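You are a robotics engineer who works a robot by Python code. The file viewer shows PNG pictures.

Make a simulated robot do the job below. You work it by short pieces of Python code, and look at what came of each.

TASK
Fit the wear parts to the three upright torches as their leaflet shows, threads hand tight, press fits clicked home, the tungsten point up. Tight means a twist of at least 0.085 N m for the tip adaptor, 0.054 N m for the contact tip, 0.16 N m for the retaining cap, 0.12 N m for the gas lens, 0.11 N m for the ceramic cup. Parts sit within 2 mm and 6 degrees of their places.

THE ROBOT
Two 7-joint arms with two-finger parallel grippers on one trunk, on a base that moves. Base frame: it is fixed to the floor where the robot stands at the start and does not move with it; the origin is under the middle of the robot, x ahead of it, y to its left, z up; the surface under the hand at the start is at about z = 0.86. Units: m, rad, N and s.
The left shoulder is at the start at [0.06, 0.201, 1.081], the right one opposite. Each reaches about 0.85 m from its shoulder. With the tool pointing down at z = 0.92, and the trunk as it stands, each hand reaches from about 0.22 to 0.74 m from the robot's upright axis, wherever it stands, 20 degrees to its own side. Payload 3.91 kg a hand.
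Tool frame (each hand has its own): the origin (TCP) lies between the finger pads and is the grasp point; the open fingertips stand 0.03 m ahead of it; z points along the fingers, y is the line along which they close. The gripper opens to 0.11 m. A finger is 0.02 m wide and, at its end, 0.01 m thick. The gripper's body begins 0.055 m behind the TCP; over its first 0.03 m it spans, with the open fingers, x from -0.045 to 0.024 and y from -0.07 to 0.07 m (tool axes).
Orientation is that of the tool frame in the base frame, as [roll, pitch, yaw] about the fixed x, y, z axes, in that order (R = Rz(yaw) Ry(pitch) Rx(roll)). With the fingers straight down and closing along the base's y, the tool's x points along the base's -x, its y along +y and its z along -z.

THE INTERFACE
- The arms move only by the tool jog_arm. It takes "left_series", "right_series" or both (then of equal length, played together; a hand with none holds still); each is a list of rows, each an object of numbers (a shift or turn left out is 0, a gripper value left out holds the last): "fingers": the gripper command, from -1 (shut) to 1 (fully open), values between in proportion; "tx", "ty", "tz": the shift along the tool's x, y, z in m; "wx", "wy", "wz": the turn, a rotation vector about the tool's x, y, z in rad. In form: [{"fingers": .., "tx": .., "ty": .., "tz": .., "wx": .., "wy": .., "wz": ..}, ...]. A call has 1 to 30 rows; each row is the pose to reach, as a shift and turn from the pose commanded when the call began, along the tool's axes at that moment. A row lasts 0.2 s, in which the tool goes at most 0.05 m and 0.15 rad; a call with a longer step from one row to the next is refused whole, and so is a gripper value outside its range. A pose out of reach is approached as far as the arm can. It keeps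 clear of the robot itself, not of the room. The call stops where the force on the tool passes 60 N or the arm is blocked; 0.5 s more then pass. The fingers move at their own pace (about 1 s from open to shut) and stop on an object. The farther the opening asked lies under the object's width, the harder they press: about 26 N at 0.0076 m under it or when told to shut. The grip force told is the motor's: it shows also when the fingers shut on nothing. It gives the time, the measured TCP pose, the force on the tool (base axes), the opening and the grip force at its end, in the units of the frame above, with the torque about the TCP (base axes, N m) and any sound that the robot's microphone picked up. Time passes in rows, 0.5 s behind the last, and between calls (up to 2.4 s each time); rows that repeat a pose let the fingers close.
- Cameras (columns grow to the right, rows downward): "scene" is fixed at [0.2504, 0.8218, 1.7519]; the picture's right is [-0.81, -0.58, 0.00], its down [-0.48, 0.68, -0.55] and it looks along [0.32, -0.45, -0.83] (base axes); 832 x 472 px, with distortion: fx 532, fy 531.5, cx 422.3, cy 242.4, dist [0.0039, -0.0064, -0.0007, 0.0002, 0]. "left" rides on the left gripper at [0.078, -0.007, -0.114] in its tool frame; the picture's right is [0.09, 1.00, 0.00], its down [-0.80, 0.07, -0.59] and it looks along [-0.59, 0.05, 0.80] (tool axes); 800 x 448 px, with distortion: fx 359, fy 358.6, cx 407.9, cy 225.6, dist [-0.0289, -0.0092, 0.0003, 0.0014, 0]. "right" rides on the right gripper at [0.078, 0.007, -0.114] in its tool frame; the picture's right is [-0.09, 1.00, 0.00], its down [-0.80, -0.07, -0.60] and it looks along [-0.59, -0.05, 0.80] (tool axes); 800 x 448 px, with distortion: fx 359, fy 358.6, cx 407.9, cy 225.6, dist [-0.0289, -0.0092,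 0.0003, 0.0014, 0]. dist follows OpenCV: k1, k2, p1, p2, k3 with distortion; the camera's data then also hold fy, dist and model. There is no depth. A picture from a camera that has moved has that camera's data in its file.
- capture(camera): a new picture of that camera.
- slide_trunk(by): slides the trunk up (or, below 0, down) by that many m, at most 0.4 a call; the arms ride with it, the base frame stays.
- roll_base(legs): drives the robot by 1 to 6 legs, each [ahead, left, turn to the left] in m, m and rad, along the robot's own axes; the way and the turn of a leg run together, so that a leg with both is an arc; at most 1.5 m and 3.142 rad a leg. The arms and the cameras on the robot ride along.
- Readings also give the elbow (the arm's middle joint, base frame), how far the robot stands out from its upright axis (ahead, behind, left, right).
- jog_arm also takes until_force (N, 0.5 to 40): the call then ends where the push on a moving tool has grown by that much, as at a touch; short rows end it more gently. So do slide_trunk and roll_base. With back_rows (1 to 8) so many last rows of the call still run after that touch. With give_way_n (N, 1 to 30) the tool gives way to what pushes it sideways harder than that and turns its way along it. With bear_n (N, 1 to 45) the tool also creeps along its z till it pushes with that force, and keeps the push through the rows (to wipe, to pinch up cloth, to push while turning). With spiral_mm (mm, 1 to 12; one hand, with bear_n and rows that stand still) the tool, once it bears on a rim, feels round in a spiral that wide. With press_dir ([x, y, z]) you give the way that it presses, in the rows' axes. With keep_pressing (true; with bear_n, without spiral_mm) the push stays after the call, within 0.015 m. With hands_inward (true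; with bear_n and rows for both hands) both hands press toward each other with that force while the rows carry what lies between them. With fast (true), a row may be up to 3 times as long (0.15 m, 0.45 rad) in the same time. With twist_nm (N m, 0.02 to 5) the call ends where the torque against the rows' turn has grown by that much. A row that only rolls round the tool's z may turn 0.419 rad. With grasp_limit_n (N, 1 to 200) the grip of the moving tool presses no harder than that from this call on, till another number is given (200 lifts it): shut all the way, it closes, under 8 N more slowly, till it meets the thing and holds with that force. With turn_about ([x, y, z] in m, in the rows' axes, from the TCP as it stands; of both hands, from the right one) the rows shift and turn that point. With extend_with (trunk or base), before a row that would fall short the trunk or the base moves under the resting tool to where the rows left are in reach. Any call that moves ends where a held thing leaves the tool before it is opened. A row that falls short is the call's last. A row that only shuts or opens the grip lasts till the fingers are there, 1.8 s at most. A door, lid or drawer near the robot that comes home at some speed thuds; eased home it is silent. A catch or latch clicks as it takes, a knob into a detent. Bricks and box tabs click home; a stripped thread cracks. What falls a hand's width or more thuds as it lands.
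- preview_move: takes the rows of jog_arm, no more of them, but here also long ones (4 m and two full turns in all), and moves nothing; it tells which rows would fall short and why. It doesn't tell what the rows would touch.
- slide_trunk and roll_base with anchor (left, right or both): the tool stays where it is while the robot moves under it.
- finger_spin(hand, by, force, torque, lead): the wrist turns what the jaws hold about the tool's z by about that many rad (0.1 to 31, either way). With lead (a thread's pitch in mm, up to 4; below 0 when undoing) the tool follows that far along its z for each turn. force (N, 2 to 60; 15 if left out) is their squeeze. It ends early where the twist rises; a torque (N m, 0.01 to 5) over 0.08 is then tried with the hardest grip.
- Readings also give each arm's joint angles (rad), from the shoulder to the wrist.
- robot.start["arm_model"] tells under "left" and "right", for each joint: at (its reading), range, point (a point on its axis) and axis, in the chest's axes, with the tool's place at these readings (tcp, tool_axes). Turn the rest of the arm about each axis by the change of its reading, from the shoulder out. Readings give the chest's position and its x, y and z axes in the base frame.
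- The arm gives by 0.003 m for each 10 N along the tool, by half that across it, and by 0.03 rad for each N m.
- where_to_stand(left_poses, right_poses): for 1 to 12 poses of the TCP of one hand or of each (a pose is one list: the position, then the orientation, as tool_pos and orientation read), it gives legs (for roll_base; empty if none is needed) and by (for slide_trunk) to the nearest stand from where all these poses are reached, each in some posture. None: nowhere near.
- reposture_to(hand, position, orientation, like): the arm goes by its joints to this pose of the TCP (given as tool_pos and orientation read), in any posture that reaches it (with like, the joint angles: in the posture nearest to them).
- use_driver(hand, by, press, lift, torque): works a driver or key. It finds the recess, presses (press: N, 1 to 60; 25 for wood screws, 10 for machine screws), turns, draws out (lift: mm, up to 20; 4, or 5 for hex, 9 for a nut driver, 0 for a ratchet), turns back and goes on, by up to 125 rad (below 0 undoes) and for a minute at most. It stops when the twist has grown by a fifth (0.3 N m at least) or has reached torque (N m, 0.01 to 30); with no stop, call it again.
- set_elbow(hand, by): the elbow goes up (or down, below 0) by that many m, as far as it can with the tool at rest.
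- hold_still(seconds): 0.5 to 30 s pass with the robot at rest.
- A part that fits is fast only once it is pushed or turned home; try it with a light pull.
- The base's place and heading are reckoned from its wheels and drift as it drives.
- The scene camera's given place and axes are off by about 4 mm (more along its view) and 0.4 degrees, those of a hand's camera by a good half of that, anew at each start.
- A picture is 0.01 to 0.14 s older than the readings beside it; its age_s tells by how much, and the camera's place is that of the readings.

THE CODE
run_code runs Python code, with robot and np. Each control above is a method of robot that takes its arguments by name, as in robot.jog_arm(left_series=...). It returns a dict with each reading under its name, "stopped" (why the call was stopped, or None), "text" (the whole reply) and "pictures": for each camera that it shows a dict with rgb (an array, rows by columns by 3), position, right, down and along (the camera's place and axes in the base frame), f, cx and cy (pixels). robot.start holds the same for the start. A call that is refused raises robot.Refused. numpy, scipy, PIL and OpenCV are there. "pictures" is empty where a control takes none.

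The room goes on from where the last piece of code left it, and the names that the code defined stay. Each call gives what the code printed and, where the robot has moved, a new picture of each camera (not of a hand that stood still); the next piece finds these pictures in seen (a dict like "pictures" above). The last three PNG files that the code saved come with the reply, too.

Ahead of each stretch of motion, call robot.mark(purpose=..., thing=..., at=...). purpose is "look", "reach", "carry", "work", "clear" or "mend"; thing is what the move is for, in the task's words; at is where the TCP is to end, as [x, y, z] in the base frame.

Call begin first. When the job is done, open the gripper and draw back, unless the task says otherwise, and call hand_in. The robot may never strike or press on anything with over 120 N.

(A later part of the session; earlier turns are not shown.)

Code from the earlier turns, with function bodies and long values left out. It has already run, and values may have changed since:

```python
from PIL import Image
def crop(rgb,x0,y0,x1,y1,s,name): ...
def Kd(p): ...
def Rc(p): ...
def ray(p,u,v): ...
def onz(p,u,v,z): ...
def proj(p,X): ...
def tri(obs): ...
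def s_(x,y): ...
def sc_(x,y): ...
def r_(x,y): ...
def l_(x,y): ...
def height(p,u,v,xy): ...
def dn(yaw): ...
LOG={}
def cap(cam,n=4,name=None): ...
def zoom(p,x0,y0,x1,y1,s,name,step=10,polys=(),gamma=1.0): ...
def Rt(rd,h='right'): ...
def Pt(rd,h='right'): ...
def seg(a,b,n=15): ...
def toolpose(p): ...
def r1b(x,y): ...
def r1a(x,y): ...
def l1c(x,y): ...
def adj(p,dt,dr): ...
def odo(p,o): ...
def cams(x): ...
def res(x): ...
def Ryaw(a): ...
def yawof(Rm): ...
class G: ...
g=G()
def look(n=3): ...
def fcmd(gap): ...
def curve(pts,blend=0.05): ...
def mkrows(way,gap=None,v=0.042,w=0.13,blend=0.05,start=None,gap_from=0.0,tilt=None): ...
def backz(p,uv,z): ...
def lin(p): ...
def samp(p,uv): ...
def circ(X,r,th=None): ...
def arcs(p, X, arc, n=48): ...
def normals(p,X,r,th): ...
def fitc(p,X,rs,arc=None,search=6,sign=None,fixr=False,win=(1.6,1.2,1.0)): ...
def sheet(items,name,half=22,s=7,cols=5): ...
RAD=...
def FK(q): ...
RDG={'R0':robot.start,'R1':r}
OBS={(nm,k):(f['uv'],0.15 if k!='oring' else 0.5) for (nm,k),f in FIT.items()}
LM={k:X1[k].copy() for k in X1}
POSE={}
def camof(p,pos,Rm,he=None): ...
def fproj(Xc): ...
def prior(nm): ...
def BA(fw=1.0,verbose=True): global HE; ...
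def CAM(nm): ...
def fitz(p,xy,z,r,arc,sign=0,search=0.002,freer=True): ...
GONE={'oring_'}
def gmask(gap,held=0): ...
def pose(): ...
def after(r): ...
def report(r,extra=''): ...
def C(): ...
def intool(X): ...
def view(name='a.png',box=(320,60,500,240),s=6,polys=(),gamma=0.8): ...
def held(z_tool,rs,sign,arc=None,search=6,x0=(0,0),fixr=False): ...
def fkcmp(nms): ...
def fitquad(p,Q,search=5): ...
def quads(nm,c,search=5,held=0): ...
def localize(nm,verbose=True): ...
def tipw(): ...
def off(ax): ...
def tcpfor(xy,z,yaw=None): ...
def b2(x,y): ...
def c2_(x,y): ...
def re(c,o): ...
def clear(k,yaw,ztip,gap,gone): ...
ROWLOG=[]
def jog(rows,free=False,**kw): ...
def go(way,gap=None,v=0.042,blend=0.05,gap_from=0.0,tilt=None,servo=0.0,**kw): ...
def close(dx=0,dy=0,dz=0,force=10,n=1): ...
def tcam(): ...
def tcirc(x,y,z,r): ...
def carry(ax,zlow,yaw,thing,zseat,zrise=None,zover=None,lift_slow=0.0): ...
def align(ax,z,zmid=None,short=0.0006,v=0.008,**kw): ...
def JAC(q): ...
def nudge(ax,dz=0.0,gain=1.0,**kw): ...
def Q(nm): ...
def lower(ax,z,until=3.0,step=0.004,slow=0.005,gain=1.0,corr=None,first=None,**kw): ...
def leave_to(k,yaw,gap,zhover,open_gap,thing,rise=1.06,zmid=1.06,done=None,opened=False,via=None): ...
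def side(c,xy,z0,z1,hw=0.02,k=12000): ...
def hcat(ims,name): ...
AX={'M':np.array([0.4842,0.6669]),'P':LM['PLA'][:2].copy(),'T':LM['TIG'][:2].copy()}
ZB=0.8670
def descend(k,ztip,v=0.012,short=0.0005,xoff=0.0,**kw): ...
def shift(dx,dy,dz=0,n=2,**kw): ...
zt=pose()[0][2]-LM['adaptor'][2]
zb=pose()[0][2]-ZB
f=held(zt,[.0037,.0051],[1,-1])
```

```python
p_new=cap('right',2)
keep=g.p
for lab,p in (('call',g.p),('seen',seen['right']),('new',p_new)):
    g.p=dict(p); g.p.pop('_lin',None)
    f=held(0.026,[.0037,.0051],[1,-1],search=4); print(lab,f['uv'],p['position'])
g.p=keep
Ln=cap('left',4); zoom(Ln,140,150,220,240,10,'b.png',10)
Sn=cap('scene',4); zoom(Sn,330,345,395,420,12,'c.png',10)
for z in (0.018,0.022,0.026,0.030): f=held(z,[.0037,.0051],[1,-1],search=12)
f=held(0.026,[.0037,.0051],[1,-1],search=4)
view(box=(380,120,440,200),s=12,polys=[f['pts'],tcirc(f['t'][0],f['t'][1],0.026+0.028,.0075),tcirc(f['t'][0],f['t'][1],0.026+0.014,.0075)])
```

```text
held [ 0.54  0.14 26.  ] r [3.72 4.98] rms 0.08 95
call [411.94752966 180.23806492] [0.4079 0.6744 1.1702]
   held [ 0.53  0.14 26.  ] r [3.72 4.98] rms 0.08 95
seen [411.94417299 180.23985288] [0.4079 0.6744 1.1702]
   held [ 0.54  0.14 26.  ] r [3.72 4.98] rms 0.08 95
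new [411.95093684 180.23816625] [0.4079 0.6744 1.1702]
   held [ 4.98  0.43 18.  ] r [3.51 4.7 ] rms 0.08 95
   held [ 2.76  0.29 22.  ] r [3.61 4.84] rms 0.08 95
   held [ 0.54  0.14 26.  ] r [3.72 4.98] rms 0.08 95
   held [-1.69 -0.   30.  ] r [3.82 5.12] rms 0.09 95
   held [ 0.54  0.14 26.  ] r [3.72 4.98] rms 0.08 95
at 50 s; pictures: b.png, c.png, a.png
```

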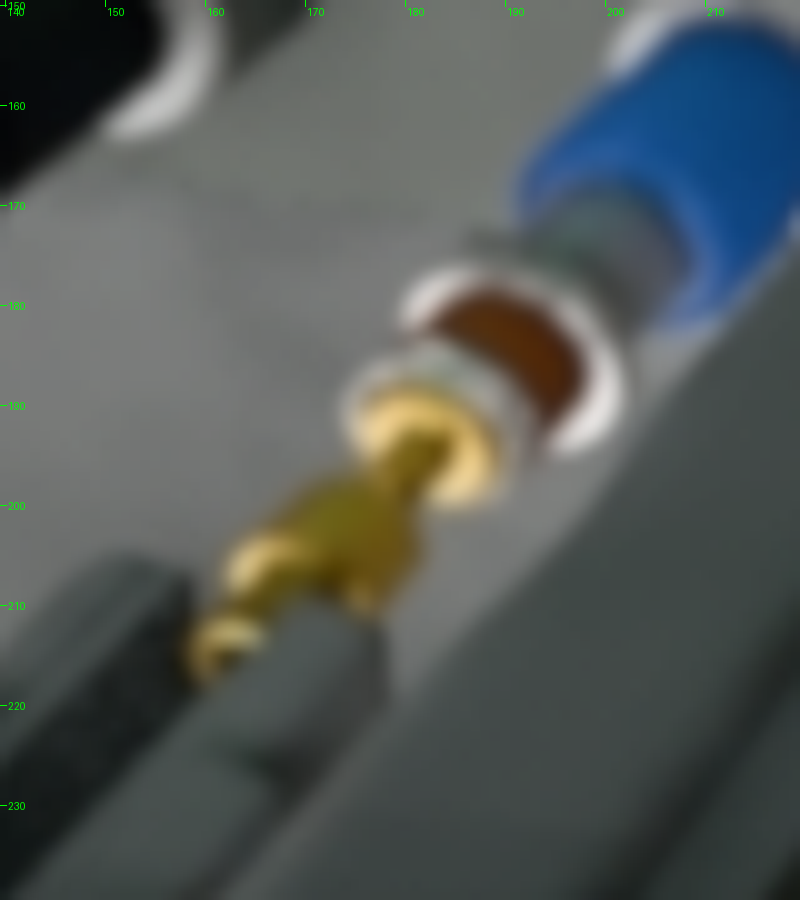

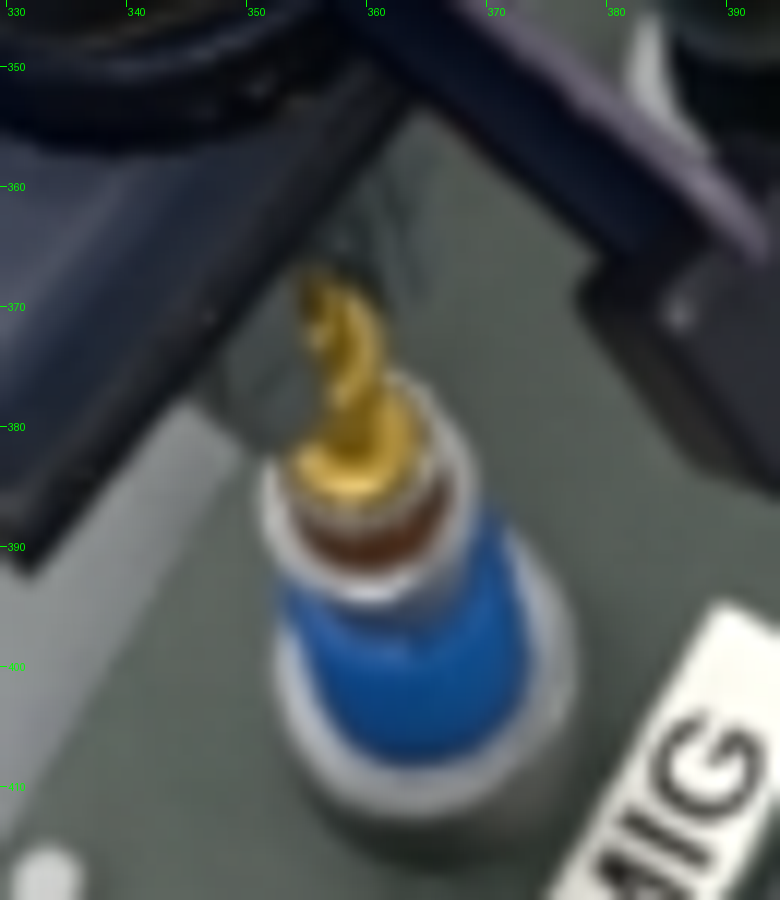

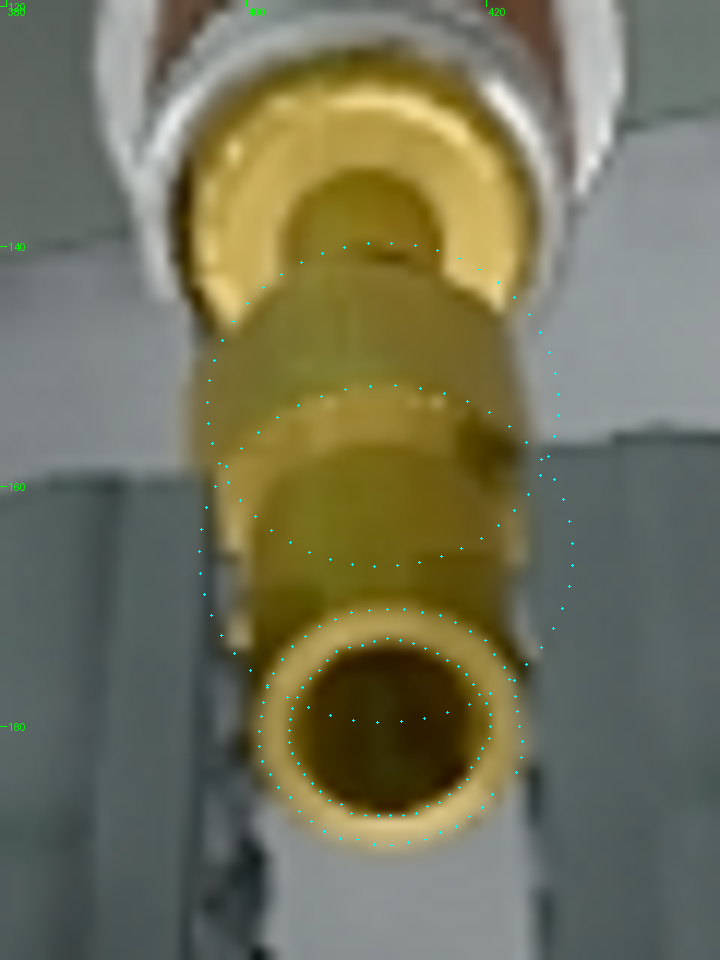

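```python
g.tip=np.array([-0.0003,-0.0012,0.0554]); g.held=0.026; off('M')
nudge('M',0.0035,gain=0.9)
f=held(0.0274,[.0037,.0051],[1,-1],search=6); print(f['uv'])
view(box=(380,120,440,200),s=12,polys=[f['pts'],proj(C(),circ(np.r_[AX['M'],0.9949],.0032))])
zoom(LOG['R21'],20,180,140,290,7,'b.png',20,[proj(CAM('R21'),circ(np.r_[LM['adaptor'][:2],ZB],.0075))[::3]])
```

```text
lower end z 1.0011 off mm [ 1.13 -0.55]
   loc ['shield', 'TIG', 'PLA', 'lT0', 'lP0', 'lM0', 'bP0', 'bT0'] [-0.6 -0.   0.2 -0.6 -0.3  0.4] res 1.4
R22 t 50.2 pos [0.4839 0.6668 1.0518] yaw -0.004 tilt [-0.0013  0.0025] F [0.0, 0.0, 0.5] T [0.01, -0.03, -0.01] gap 0.01 grip 26.1 q7 1.011 stopped None 
   lag mm [ 0.8  -0.66 -0.24] mrad [-1.3  2.5 -3.8]
   corr [-1.02  0.5 ] got [-1.26 -0.78 -4.7 ]
   lower end z 0.9964 off mm [-0.13 -1.33]
   held [-0.24  0.09 27.4 ] r [3.76 5.03] rms 0.08 95
[411.94079092 180.23572961]
at 50 s; pictures: scene, right, a.png, b.png
```

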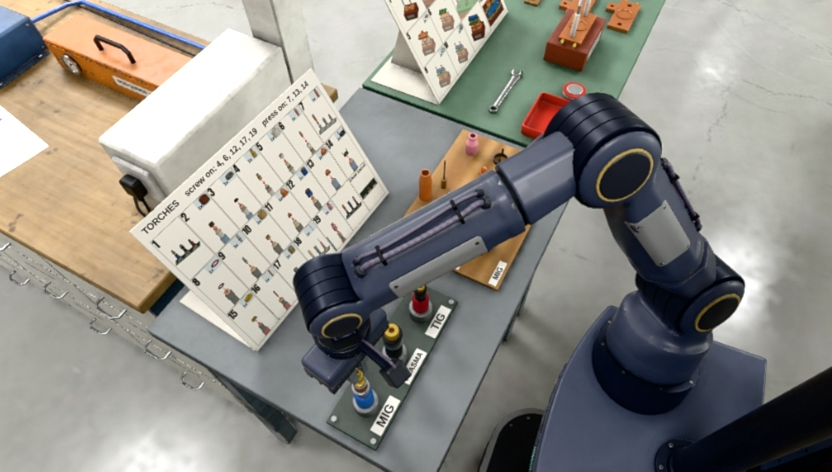

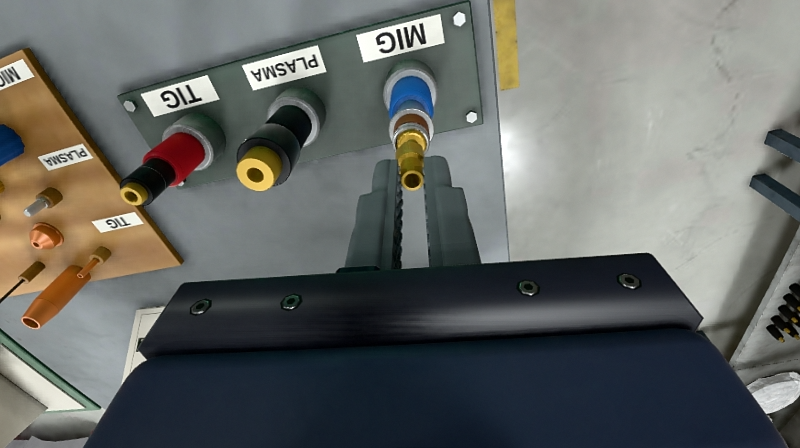

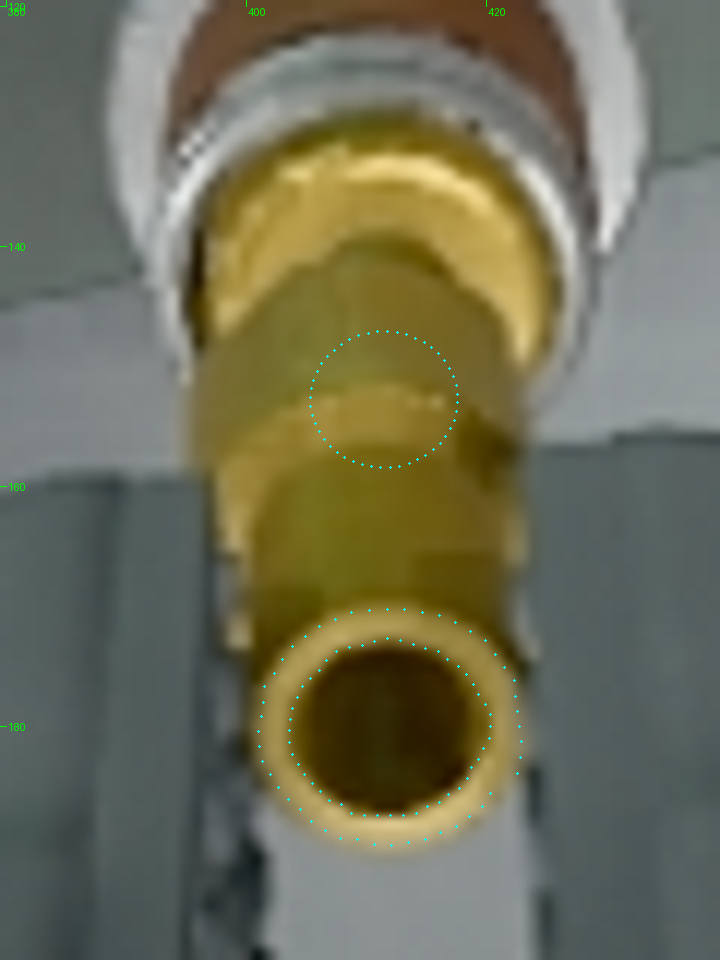

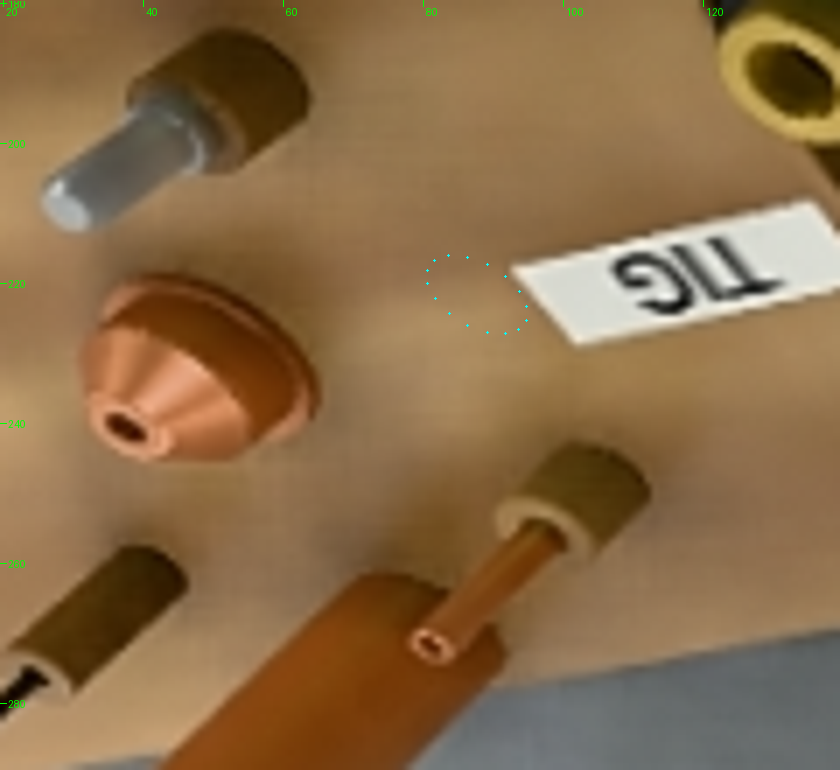

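```python
nudge('M',0.0003,gain=0.85)
view(box=(380,120,440,200),s=12,polys=[proj(C(),circ(np.r_[AX['M'],0.9949],.0032)),proj(C(),circ(tipw(),.007))])
```

```text
loc ['shield', 'TIG', 'PLA', 'lT0', 'lP0', 'lM0', 'bP0', 'bT0'] [-0.2 -0.5 -0.1 -0.6 -0.6 -0.5] res 1.1
R23 t 50.8 pos [0.4832 0.6685 1.0522] yaw -0.004 tilt [-0.0012  0.0025] F [1.0, -0.1, -0.4] T [0.01, -0.02, -0.02] gap 0.01 grip 26.5 q7 1.012 stopped None 
   lag mm [-0.04 -0.16  0.5 ] mrad [-1.2  2.5 -3.8]
   corr [0.11 1.13] got [-0.73  1.64  0.44]
   lower end z 0.9968 off mm [-0.86  0.31]
at 51 s; pictures: scene, a.png
```

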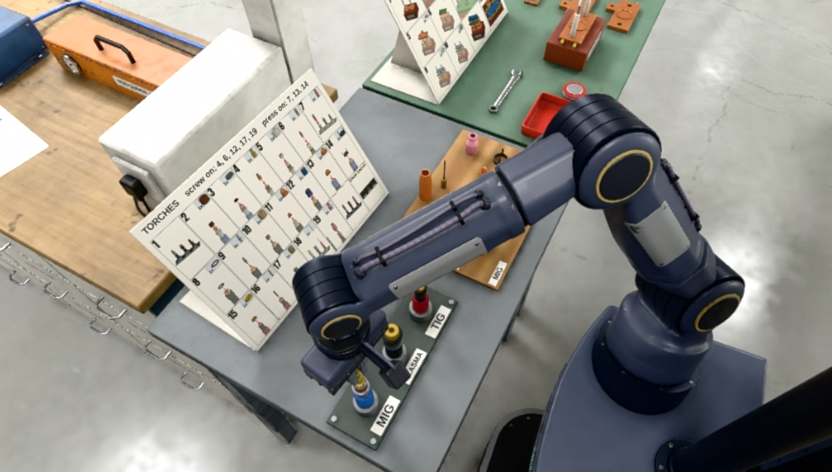

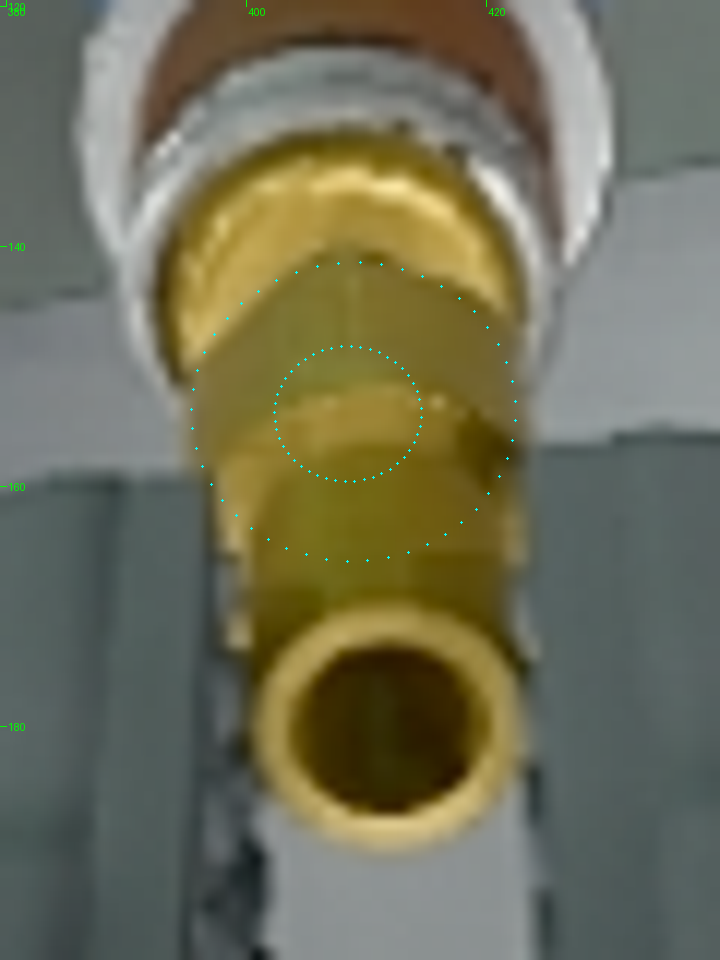

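```python
lower('M',0.9850,corr=np.array([0.0004,-0.0003]),until=2.5,step=0.0015)
f=held(0.0274,[.0037,.0051],[1,-1],search=6); print(f['uv'])
view(box=(380,120,440,200),s=12,polys=[proj(C(),circ(tipw(),.007))])
```

```text
loc ['shield', 'TIG', 'PLA', 'lT0', 'lP0', 'lM0', 'bP0', 'bT0'] [-0.3 -0.1  0.5 -0.7 -0.6  0. ] res 0.9
R24 t 51.9 pos [0.4836 0.6685 1.0502] yaw -0.004 tilt [-0.0027  0.0028] F [-0.6, -0.3, -0.4] T [-0.06, 0.04, -0.01] gap 0.01 grip 26.2 q7 1.012 stopped stopped in row 3 (right hand): the force on the tool changed by as much as was asked; the commanded pose now lies on the row's line, as far along as the tool got 
   > stopped in row 3 (right hand): the force on the tool changed by as much as was asked; the commanded pose now lies on the row's line, as far along as the tool got
   lag mm [0.01 0.17 0.  ] mrad [-2.7  2.8 -4. ]
   corr [ 0.4 -0.3] got [ 0.43 -0.06 -2.07]
   lower end z 0.9948 off mm [-0.43  0.25]
   held [-0.27  0.09 27.4 ] r [3.74 5.02] rms 0.09 95
[411.95051249 180.28792924]
at 52 s; pictures: scene, a.png
```

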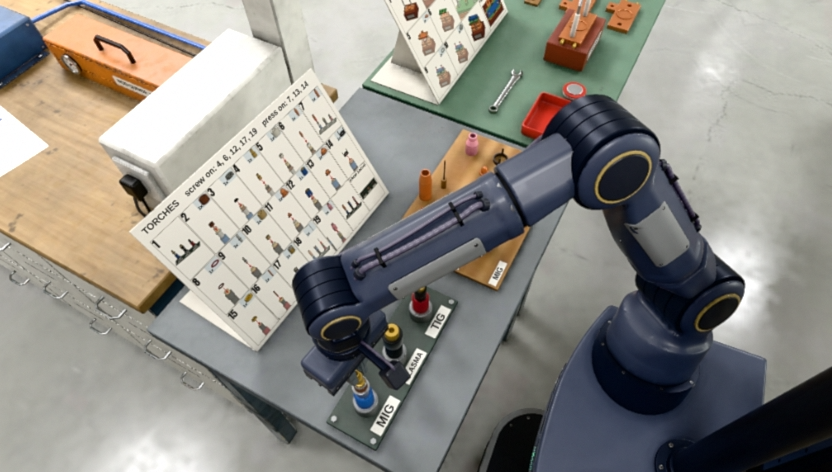

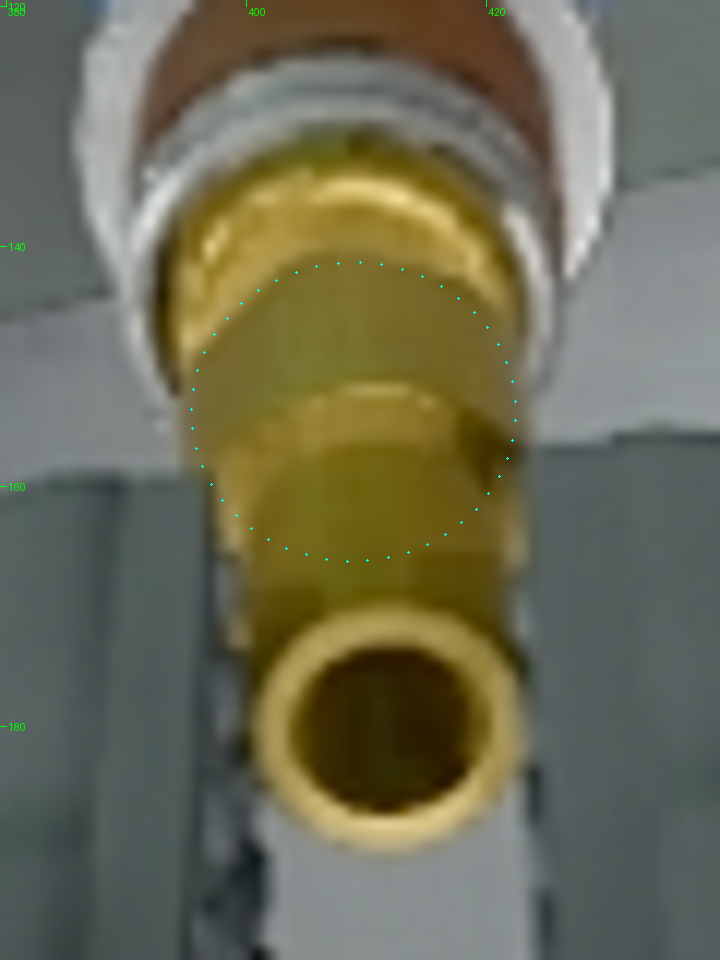

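```python
c18=CAM('R18'); items=[]
for lab,z,r_,sg,arc in (('collar',0.881,.0075,-1,[-100,100]),('neck',0.881,.0052,1,[-70,70])):
    f=fitz(c18,LM['adaptor'],z,r_,arc,sg,0.002); print(lab,f['z'],f['r']); items.append((lab,c18,f))
keep=g.p
for nm in ('R20','R21','R23','R24'):
    g.p=LOG[nm]; zt_=0.0184 if nm=='R20' else 0.0274
    print(nm); f=held(zt_+0.0138,[.0052],[1],arc=[-70,70],fixr=True,search=3); items.append((nm,tcam(),f))
    f=held(zt_+0.0138,[.0075],[-1],arc=[-55,55],fixr=True,search=3); items.append((nm,tcam(),f))
g.p=keep
sheet(items,'a.png',24,6,5)
hcat([zoom(LOG[n],385,125,435,175,10,None,10,gamma=.9) for n in ('R21','R23','R24')],'b.png')
Ln=cap('left',6); zoom(Ln,150,170,205,225,16,'c.png',10)
```

```text
collar 0.8806309088015457 0.007571643367474215
neck 0.8814746223392319 0.005658560847936105
R20
   held [ 0.08 -0.18 32.2 ] r [5.2] rms 0.05 15
   held [-0.74 -2.1  32.2 ] r [7.5] rms 0.09 9
R21
   held [-0.09 -0.45 41.2 ] r [5.2] rms 0.05 19
   held [-0.06 -0.14 41.2 ] r [7.5] rms 0.07 14
R23
   held [-0.06 -0.41 41.2 ] r [5.2] rms 0.04 18
   held [-0.03 -0.14 41.2 ] r [7.5] rms 0.08 14
R24
   held [-0.01 -0.61 41.2 ] r [5.2] rms 0.04 19
   held [ 0.09 -0.19 41.2 ] r [7.5] rms 0.07 14
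at 52 s; pictures: a.png, b.png, c.png
```

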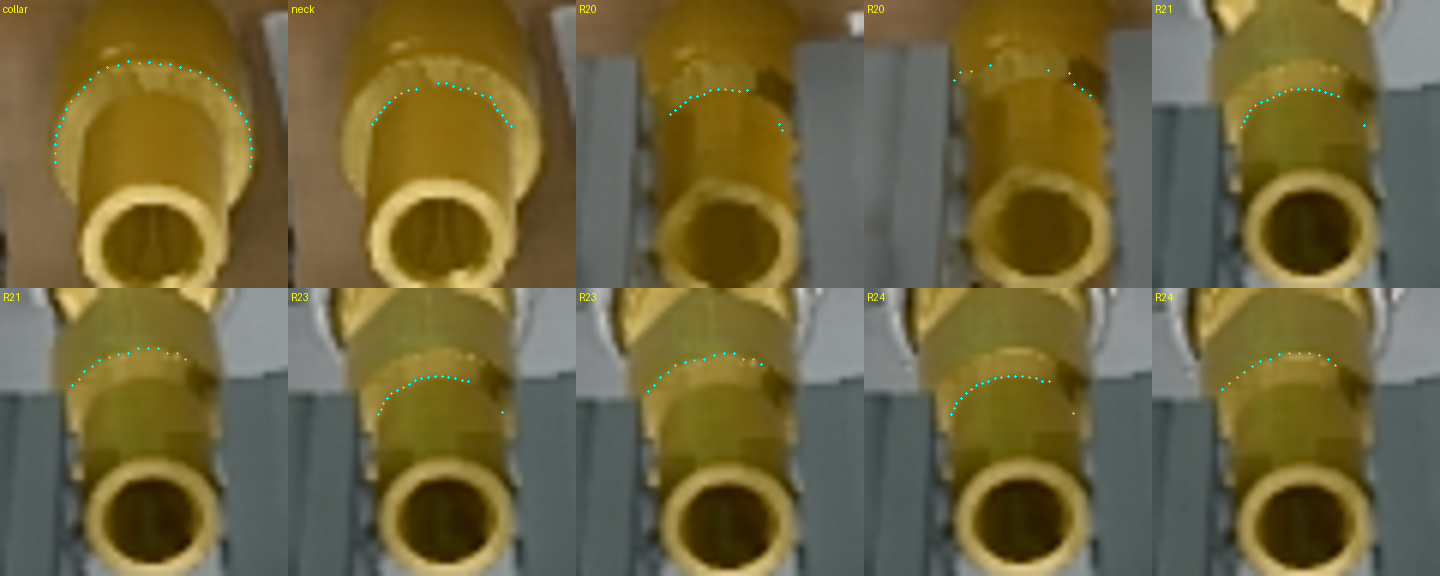

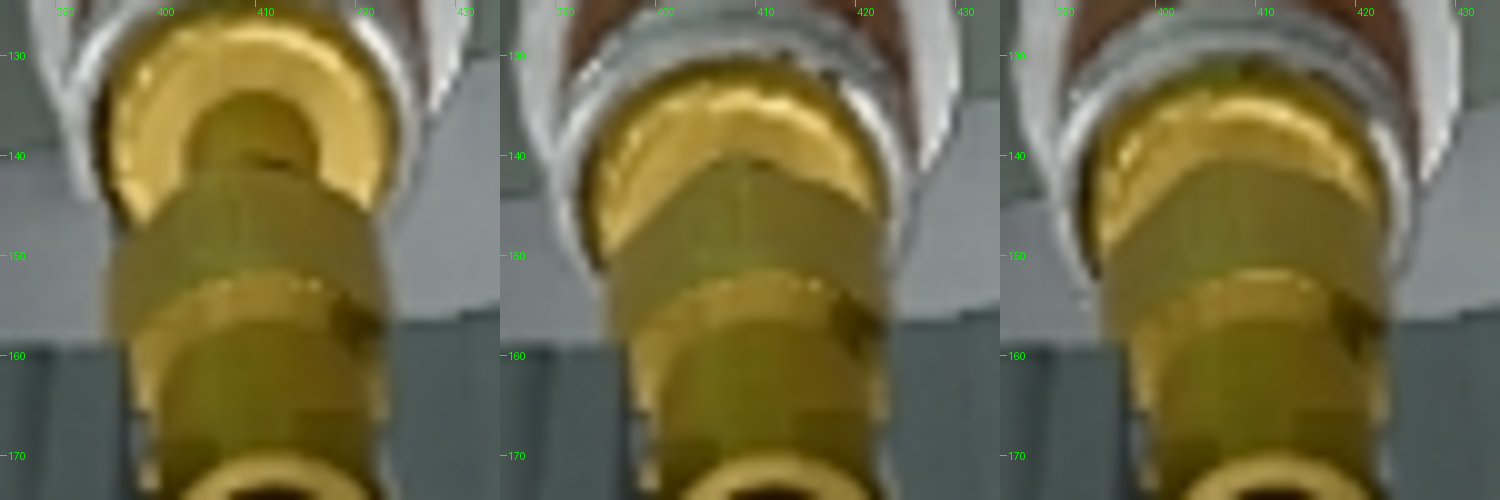

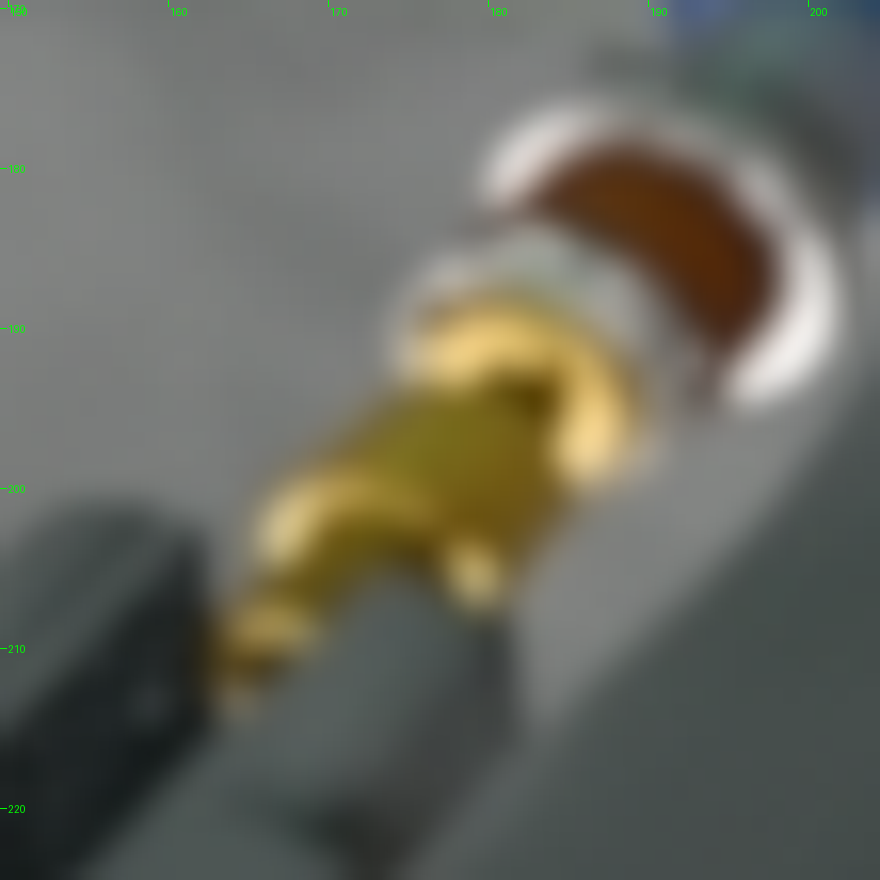

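```python
g.tip=np.array([0.0001,-0.0013,0.0554]); off('M')
lower('M',0.9850,corr=np.array([0.0009,-0.0001]),until=2.5,step=0.0015,first=-0.0008)
f=held(0.0274,[.0037,.0051],[1,-1],search=6); print(f['uv'])
view(box=(380,120,440,200),s=12,polys=[proj(C(),circ(np.r_[AX['M'],0.9949],.0032)),proj(C(),circ(tipw(),.0075))])
```

```text
lower end z 0.9948 off mm [-0.83  0.15]
   loc ['shield', 'TIG', 'PLA', 'lT0', 'lP0', 'lM0', 'bP0', 'bT0'] [-0.3 -0.1 -0.1  0.1  0.  -0.5] res 1.1
R25 t 53.2 pos [0.4842 0.6691 1.0512] yaw -0.004 tilt [-0.0015  0.0024] F [-0.4, 0.1, 0.8] T [-0.06, -0.02, 0.0] gap 0.01 grip 26.4 q7 1.011 stopped stopped in row 4 (right hand): the force on the tool changed by as much as was asked; the commanded pose now lies on the row's line, as far along as the tool got 
   > stopped in row 4 (right hand): the force on the tool changed by as much as was asked; the commanded pose now lies on the row's line, as far along as the tool got
   lag mm [-0.31  0.85  0.  ] mrad [-1.5  2.4 -3.9]
   corr [ 0.9 -0.1] got [0.6  0.64 1.01]
   lower end z 0.9958 off mm [-0.23  0.8 ]
   held [-0.29  0.09 27.4 ] r [3.73 4.99] rms 0.07 95
[411.95755526 180.33458996]
at 53 s; pictures: scene, a.png
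```

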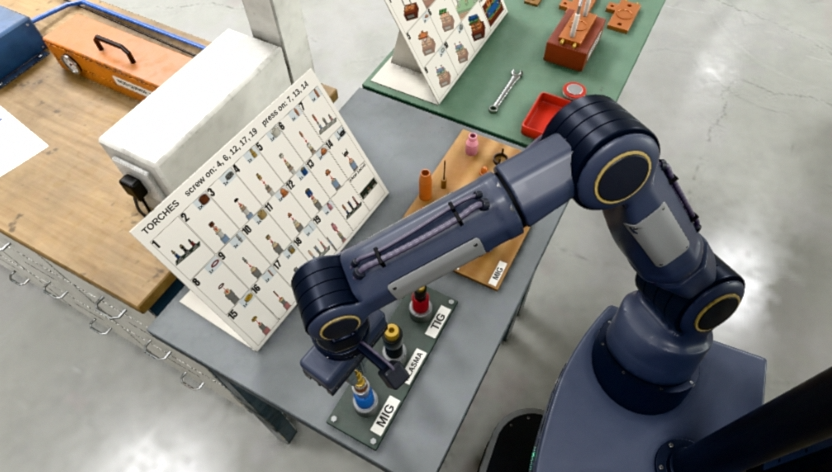

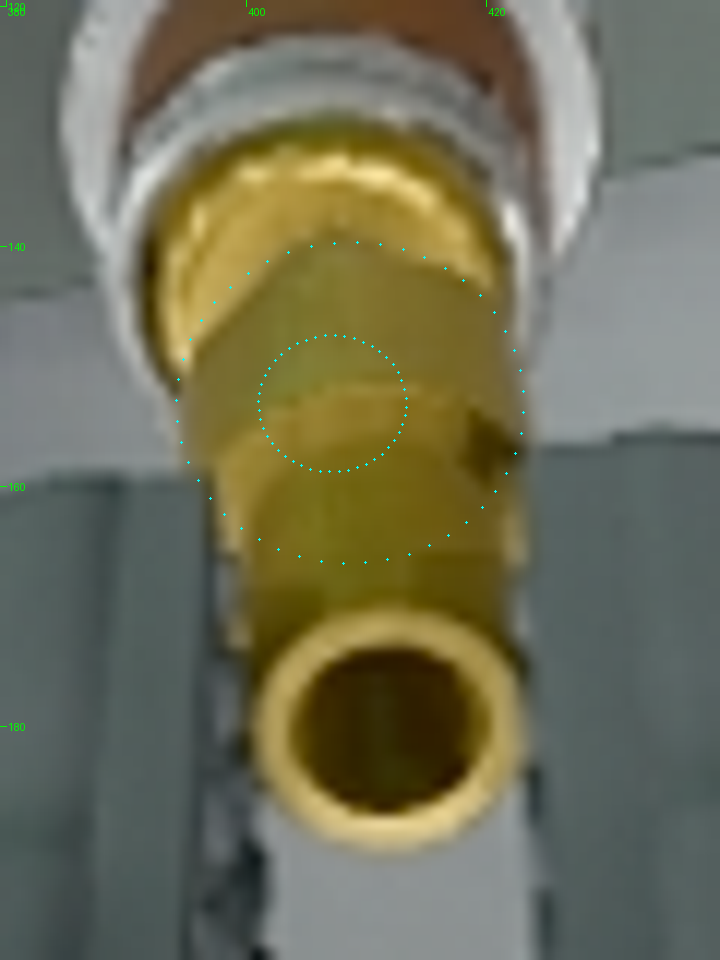

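```python
for nm,cp,cR,lag in ROWLOG:
    print(nm,'true-cmd',np.round((POSE[nm][0]-cp)*1e3,1),'read-true',np.round((Pt(RDG[nm])-POSE[nm][0])*1e3,1),'cam-true',np.round((toolpose(LOG[nm])[0]-POSE[nm][0])*1e3,1),Q(nm),RDG[nm]['right_elbow'])
print(g.r['text'])
```

```text
R10 true-cmd [0.3 1.5 1. ] read-true [-0.3  1.1  0.2] cam-true [ 0.8  0.7 -0.1] [ 0.279  0.541 -0.431  1.698 -0.093  0.735  0.093] [0.3503, 0.1981, 1.3358]
R11 true-cmd [1.4 1.6 1. ] read-true [0.1 2.  0.3] cam-true [ 0.8 -0.7 -0. ] [ 0.283  0.548 -0.431  1.689 -0.091  0.74   0.091] [0.3574, 0.198, 1.3354]
R12 true-cmd [ 3.1  1.9 -0.1] read-true [-0.1 -0.4  1.5] cam-true [ 1.3 -1.1 -0.8] [-0.744  0.852 -0.103  1.312 -0.211  1.211  1.279] [0.3244, 0.4275, 1.3489]
R13 true-cmd [ 1.6  2.5 -0.1] read-true [-1.6  0.8  0.3] cam-true [ 0.9 -0.4  0.7] [-0.745  0.855 -0.105  1.346 -0.213  1.175  1.288] [0.3241, 0.4282, 1.3481]
R14 true-cmd [1.8 3.1 0.5] read-true [-1.1 -0.4 -0.8] cam-true [ 0.6 -0.4  0.2] [-0.742  0.855 -0.105  1.347 -0.213  1.171  1.285] [0.3264, 0.4299, 1.3472]
R15 true-cmd [2.4 2.  0. ] read-true [-0.5  0.4  0.2] cam-true [ 1.2 -0.9 -0.5] [-0.738  0.857 -0.106  1.358 -0.213  1.159  1.283] [0.3266, 0.4296, 1.3477]
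R16 true-cmd [2.5 1.8 0.1] read-true [-0.6  1.2 -0.2] cam-true [ 0.2 -1.2 -0.3] [-0.737  0.867 -0.108  1.367 -0.213  1.138  1.285] [0.3275, 0.4295, 1.3461]
R17 true-cmd [ 1.3 -0.9  1.7] read-true [-0.2  0.2  0.1] cam-true [ 0.  -0.6 -0.6] [-0.016  0.581 -0.229  1.67  -0.29   0.864  0.234] [0.3611, 0.2507, 1.3469]
R18 true-cmd [0.4 1.5 0.2] read-true [0.5 1.5 0.5] cam-true [ 0.3  0.7 -0.5] [-0.005  0.634 -0.232  1.689 -0.293  0.789  0.244] [0.3727, 0.2555, 1.3365]
R19 true-cmd [-0.3  1.3  0.8] read-true [0.6 1.6 0.1] cam-true [ 0.2  0.1 -0.2] [-0.002  0.628 -0.232  1.689 -0.293  0.794  0.241] [0.372, 0.2535, 1.3356]
R20 true-cmd [-0.3  0.1  1.1] read-true [-1.5  0.2  0. ] cam-true [ 0.7 -0.  -1.1] [ 0.     0.628 -0.232  1.686 -0.291  0.798  0.237] [0.372, 0.2535, 1.3356]
R21 true-cmd [1.  0.6 1. ] read-true [-1.   1.1  0.6] cam-true [ 0.5 -0.5 -0.4] [-0.723  0.817 -0.047  1.286 -0.243  1.274  1.007] [0.3225, 0.418, 1.3554]
R22 true-cmd [ 0.8 -0.7 -0.2] read-true [ 0.6  1.  -0. ] cam-true [ 0.6 -0.9 -0.4] [-0.723  0.817 -0.047  1.302 -0.244  1.258  1.011] [0.3225, 0.418, 1.3554]
R23 true-cmd [-0.  -0.2  0.5] read-true [-0.2  0.8  0.2] cam-true [0.6 0.2 0.1] [-0.724  0.82  -0.047  1.299 -0.243  1.26   1.012] [0.3251, 0.4152, 1.3522]
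R24 true-cmd [0.  0.2 0. ] read-true [-0.   1.4 -0.1] cam-true [ 0.6 -1.2 -0.9] [-0.724  0.824 -0.047  1.299 -0.244  1.258  1.012] [0.3238, 0.4146, 1.354]
R25 true-cmd [-0.3  0.8  0. ] read-true [-0.3  0.8  0.7] cam-true [ 1.  -0.7 -0.5] [-0.724  0.826 -0.047  1.293 -0.243  1.26   1.011] [0.3253, 0.4185, 1.3558]
time: 53.2
left_tool_pos: [0.2607, 0.8843, 1.2387]
left_orientation: [-3.139, -0.002, -2.925]
left_contact_force: [-0.2, -0.2, 0.2]
left_torque: [0.02, 0.01, 0.0]
left_finger_gap: 0.1102
left_gripper_force: 0.0
left_joint angles: [0.407, -0.26, 0.262, 1.614, -0.283, 1.717, -0.202]
left_elbow: [-0.0235, 0.7571, 1.4006]
right_tool_pos: [0.4839, 0.6699, 1.0519]
right_orientation: [-3.141, -0.004, 3.137]
right_contact_force: [-0.4, 0.1, 0.8]
right_torque: [-0.06, -0.02, 0.0]
right_finger_gap: 0.01
right_gripper_force: 26.4
right_joint angles: [-0.724, 0.826, -0.047, 1.293, -0.243, 1.26, 1.011]
right_elbow: [0.3253, 0.4185, 1.3558]
right joints allow a turn about the tool's z of: [2.793, -4.363]
trunk travel left (down, up): [-0.525, 0.065]
robot x, y, heading: [0.0571, 0.4852, 0.215]
stands out: [0.509, 0.287, 0.414, 0.298]
chest position: [0.0584, 0.4882, 1.0798]
chest axes: [[0.9766, 0.2152, -0.0012], [-0.2152, 0.9766, -0.001], [0.001, 0.0012, 1.0]]
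stopped in row 4 (right hand): the force on the tool changed by as much as was asked; the commanded pose now lies on the row's line, as far along as the tool got
at 53 s; pictures: none, as the robot has not moved
```

```python
def feel(ax,force=2.0,rad=0.0006,n=10,gain=0.5,tail=3,**kw):
    e=tipw(); c=(AX[ax]-e[:2])*gain; a0=np.arctan2(c[1],c[0]); rows=[]
    for i in range(n+tail):
        r_=rad*min(1,i/2) if i<n else 0; a=a0+i*2*np.pi/6
        t=g.cR.T@np.r_[c+r_*np.array([np.cos(a),np.sin(a)]),0]; rows.append(dict(tx=float(t[0]),ty=float(t[1])))
    r=jog(rows,bear_n=force,**kw); print('   got',np.round((tipw()-e)*1e3,2)); off(ax); return r
robot.mark(purpose='work',thing='tip adaptor onto the MIG pin',at=[0.4842,0.668,1.043])
feel('M',2.0,0.0005,n=8)
f=held(0.0274,[.0037,.0051],[1,-1],search=6); print(f['uv'])
view(box=(380,120,440,200),s=12,polys=[proj(C(),circ(np.r_[AX['M'],0.9949],.0032)),proj(C(),circ(tipw(),.0075))])
```

```text
loc ['shield', 'TIG', 'PLA', 'lT0', 'lP0', 'lM0', 'bP0', 'bT0'] [-0.8 -0.8 -0.3  0.1  1.5  0.6] res 1.7
R26 t 55.5 pos [0.4836 0.6672 1.0472] yaw -0.004 tilt [-0.0052  0.0048] F [-1.7, -2.5, 2.6] T [-0.1, 0.08, 0.02] gap 0.0099 grip 26.1 q7 1.011 stopped None 
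   > right_mean force: [-2.72, -3.48, 2.64]
   lag mm [-1.01 -0.68  0.  ] mrad [-5.2  4.7 -3.9]
   got [-0.72 -2.13 -3.98]
   lower end z 0.9918 off mm [-0.95 -1.34]
   held [-0.14  0.06 27.4 ] r [3.75 5.01] rms 0.07 96
[411.85908182 180.04048655]
at 56 s; pictures: scene, right, a.png
```

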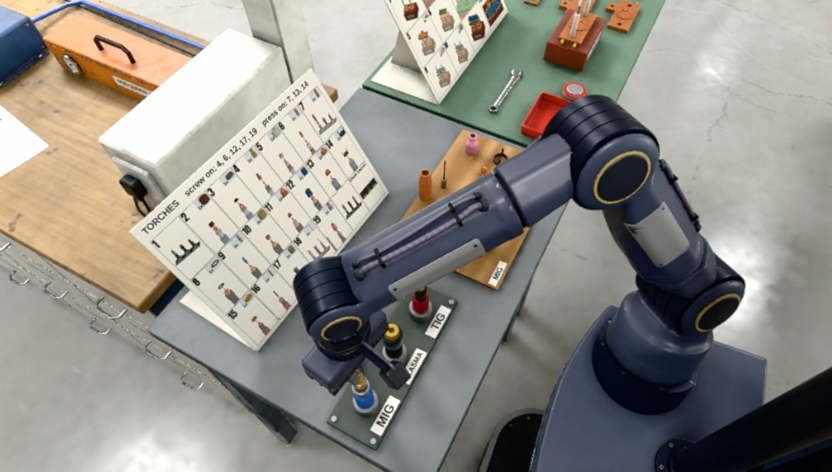

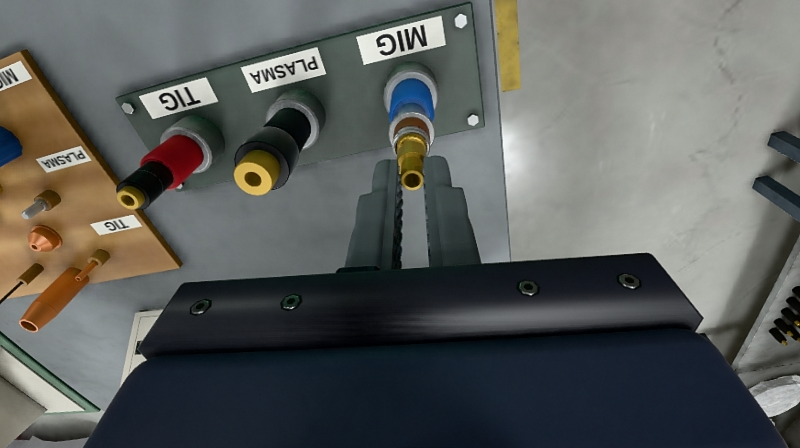

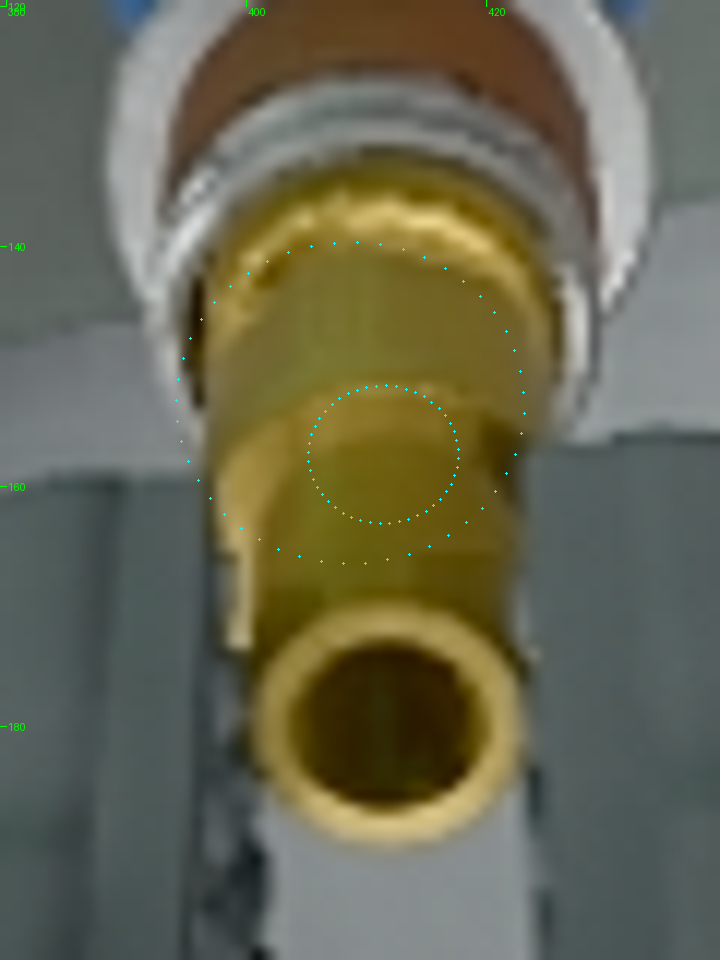

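```python
robot.mark(purpose='work',thing='screw the tip adaptor on',at=[0.4838,0.667,1.046])
t=g.cR.T@np.array([-0.0006,-0.0006,0])
rows=[dict(tx=float(t[0]),ty=float(t[1]),tz=0.00005*i,wz=w) for i,w in enumerate((0.2,0.55,0.9,1.1))]
jog(rows); off('M')
f=held(0.0274,[.0037,.0051],[1,-1],search=6); print(f['uv'])
view(box=(370,110,450,210),s=10)
```

```text
loc [] [0. 0. 0. 0. 0. 0.] res 
R27 t 56.7 pos [0.4839 0.6674 1.047 ] yaw -1.104 tilt [-0.0015  0.0032] F [0.8, -1.7, -0.6] T [-0.06, 0.08, 0.01] gap 0.0099 grip 25.6 q7 1.983 stopped None 
   lag mm [-0.1   0.17  0.01] mrad [-1.5  3.2 -4.1]
   lower end z 0.9917 off mm [-1.65 -0.08]
   held [-0.19  0.08 27.4 ] r [3.69 5.03] rms 0.07 95
[411.91389056 180.1432443 ]
at 57 s; pictures: scene, right, a.png
```

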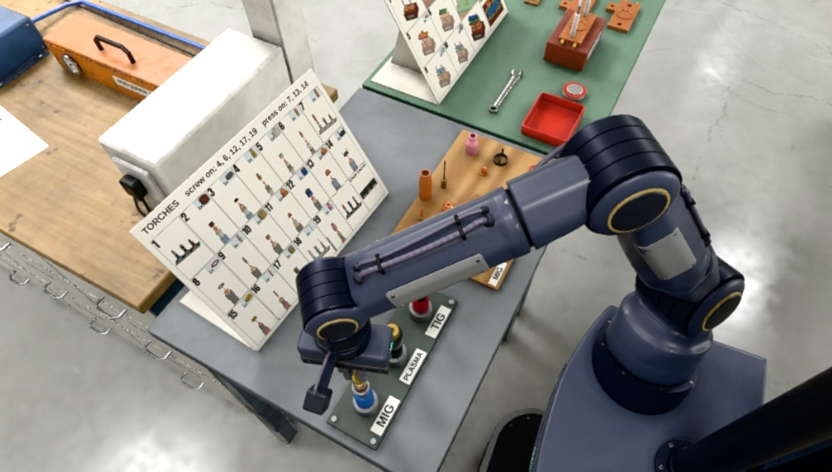

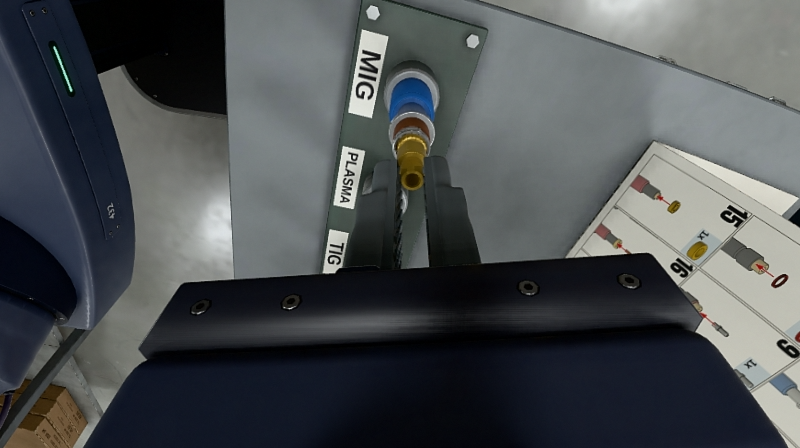

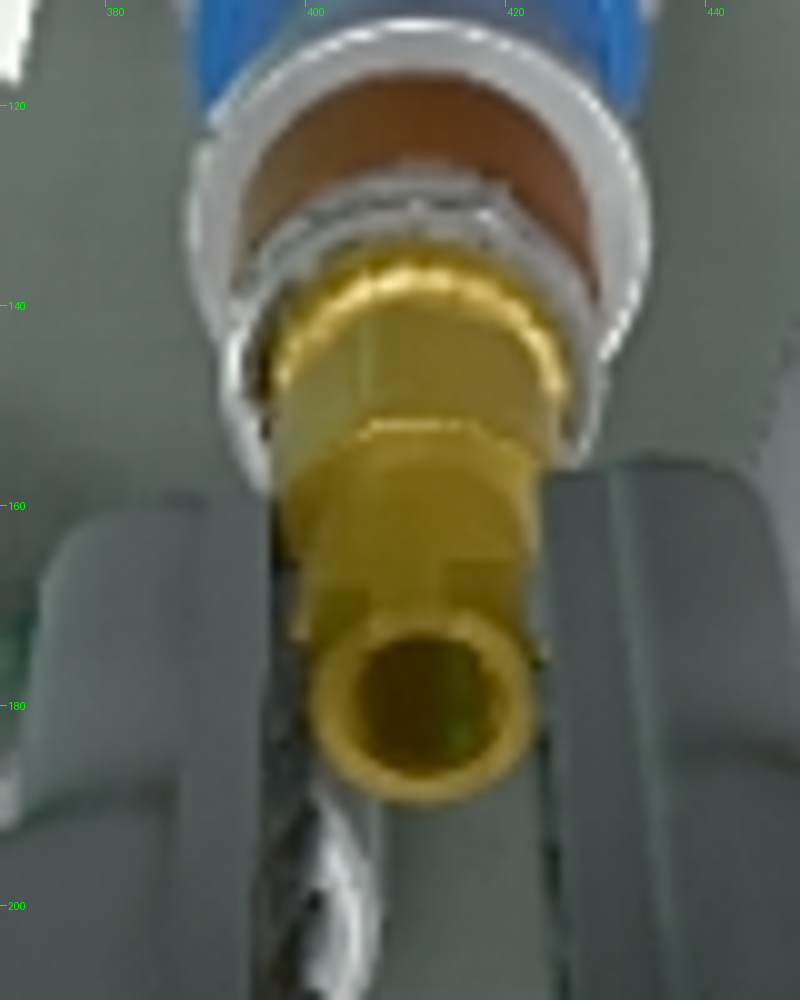

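```python
zoom(g.p,560,130,800,400,5,'b.png',50); Image.open('b.png').rotate(125,expand=True,resample=Image.BICUBIC).save('b.png')
c=C(); Qm=np.array([LM['lM%d'%i] for i in range(4)]); f=fitquad(c,Qm,5); print(f['worst'],np.round(f['uvs']-proj(c,Qm),1))
for i in range(4): OBS['R27','lM%d'%i]=(f['uvs'][i],0.25)
robot.jog_arm(right_series=[dict(fingers=fcmd(0.024))])
y=yawof(g.cR); tgt=np.r_[0.4838,0.6670,g.cp[2]-0.019]
jog(mkrows([np.r_[tgt,0.15]],w=0.135,start=(g.cp,g.cR)),free=True)
f=fitc(C(),np.r_[AX['M'],1.0195],RAD['adaptor'][0],sign=[1,-1],search=6); print(f['X'],f['r'],height(C(),*f['uv'],AX['M']),np.round(intool(f['X'])*1e3,2))
view(box=(360,120,460,230),s=9,polys=[f['pts']])
```

```text
0.13816396717449597 [[-0.2  0.2]
 [-1.   0.8]
 [ 0.2  0.1]
 [ 0.2  0.2]]
   loc ['TIG', 'PLA', 'collet', 'lT0', 'lP0', 'lM0'] [-0.3 -0.4 -0.2 -1.6 -1.   0.2] res 1.7
R28 t 60.2 pos [0.4842 0.6688 1.0284] yaw 0.149 tilt [-0.0039  0.0037] F [-0.2, 0.2, -0.5] T [-0.01, -0.03, -0.01] gap 0.024 grip 0.0 q7 0.876 stopped None 
   lag mm [0.41 1.79 0.31] mrad [-3.9  3.7 -1.5]
[0.48360908 0.66700584 1.0195    ] [0.00371461 0.00503619] [0.48419239 0.667038   1.0185681 ] [ 0.82 -1.65  8.86]
at 60 s; pictures: scene, right, b.png, a.png
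```

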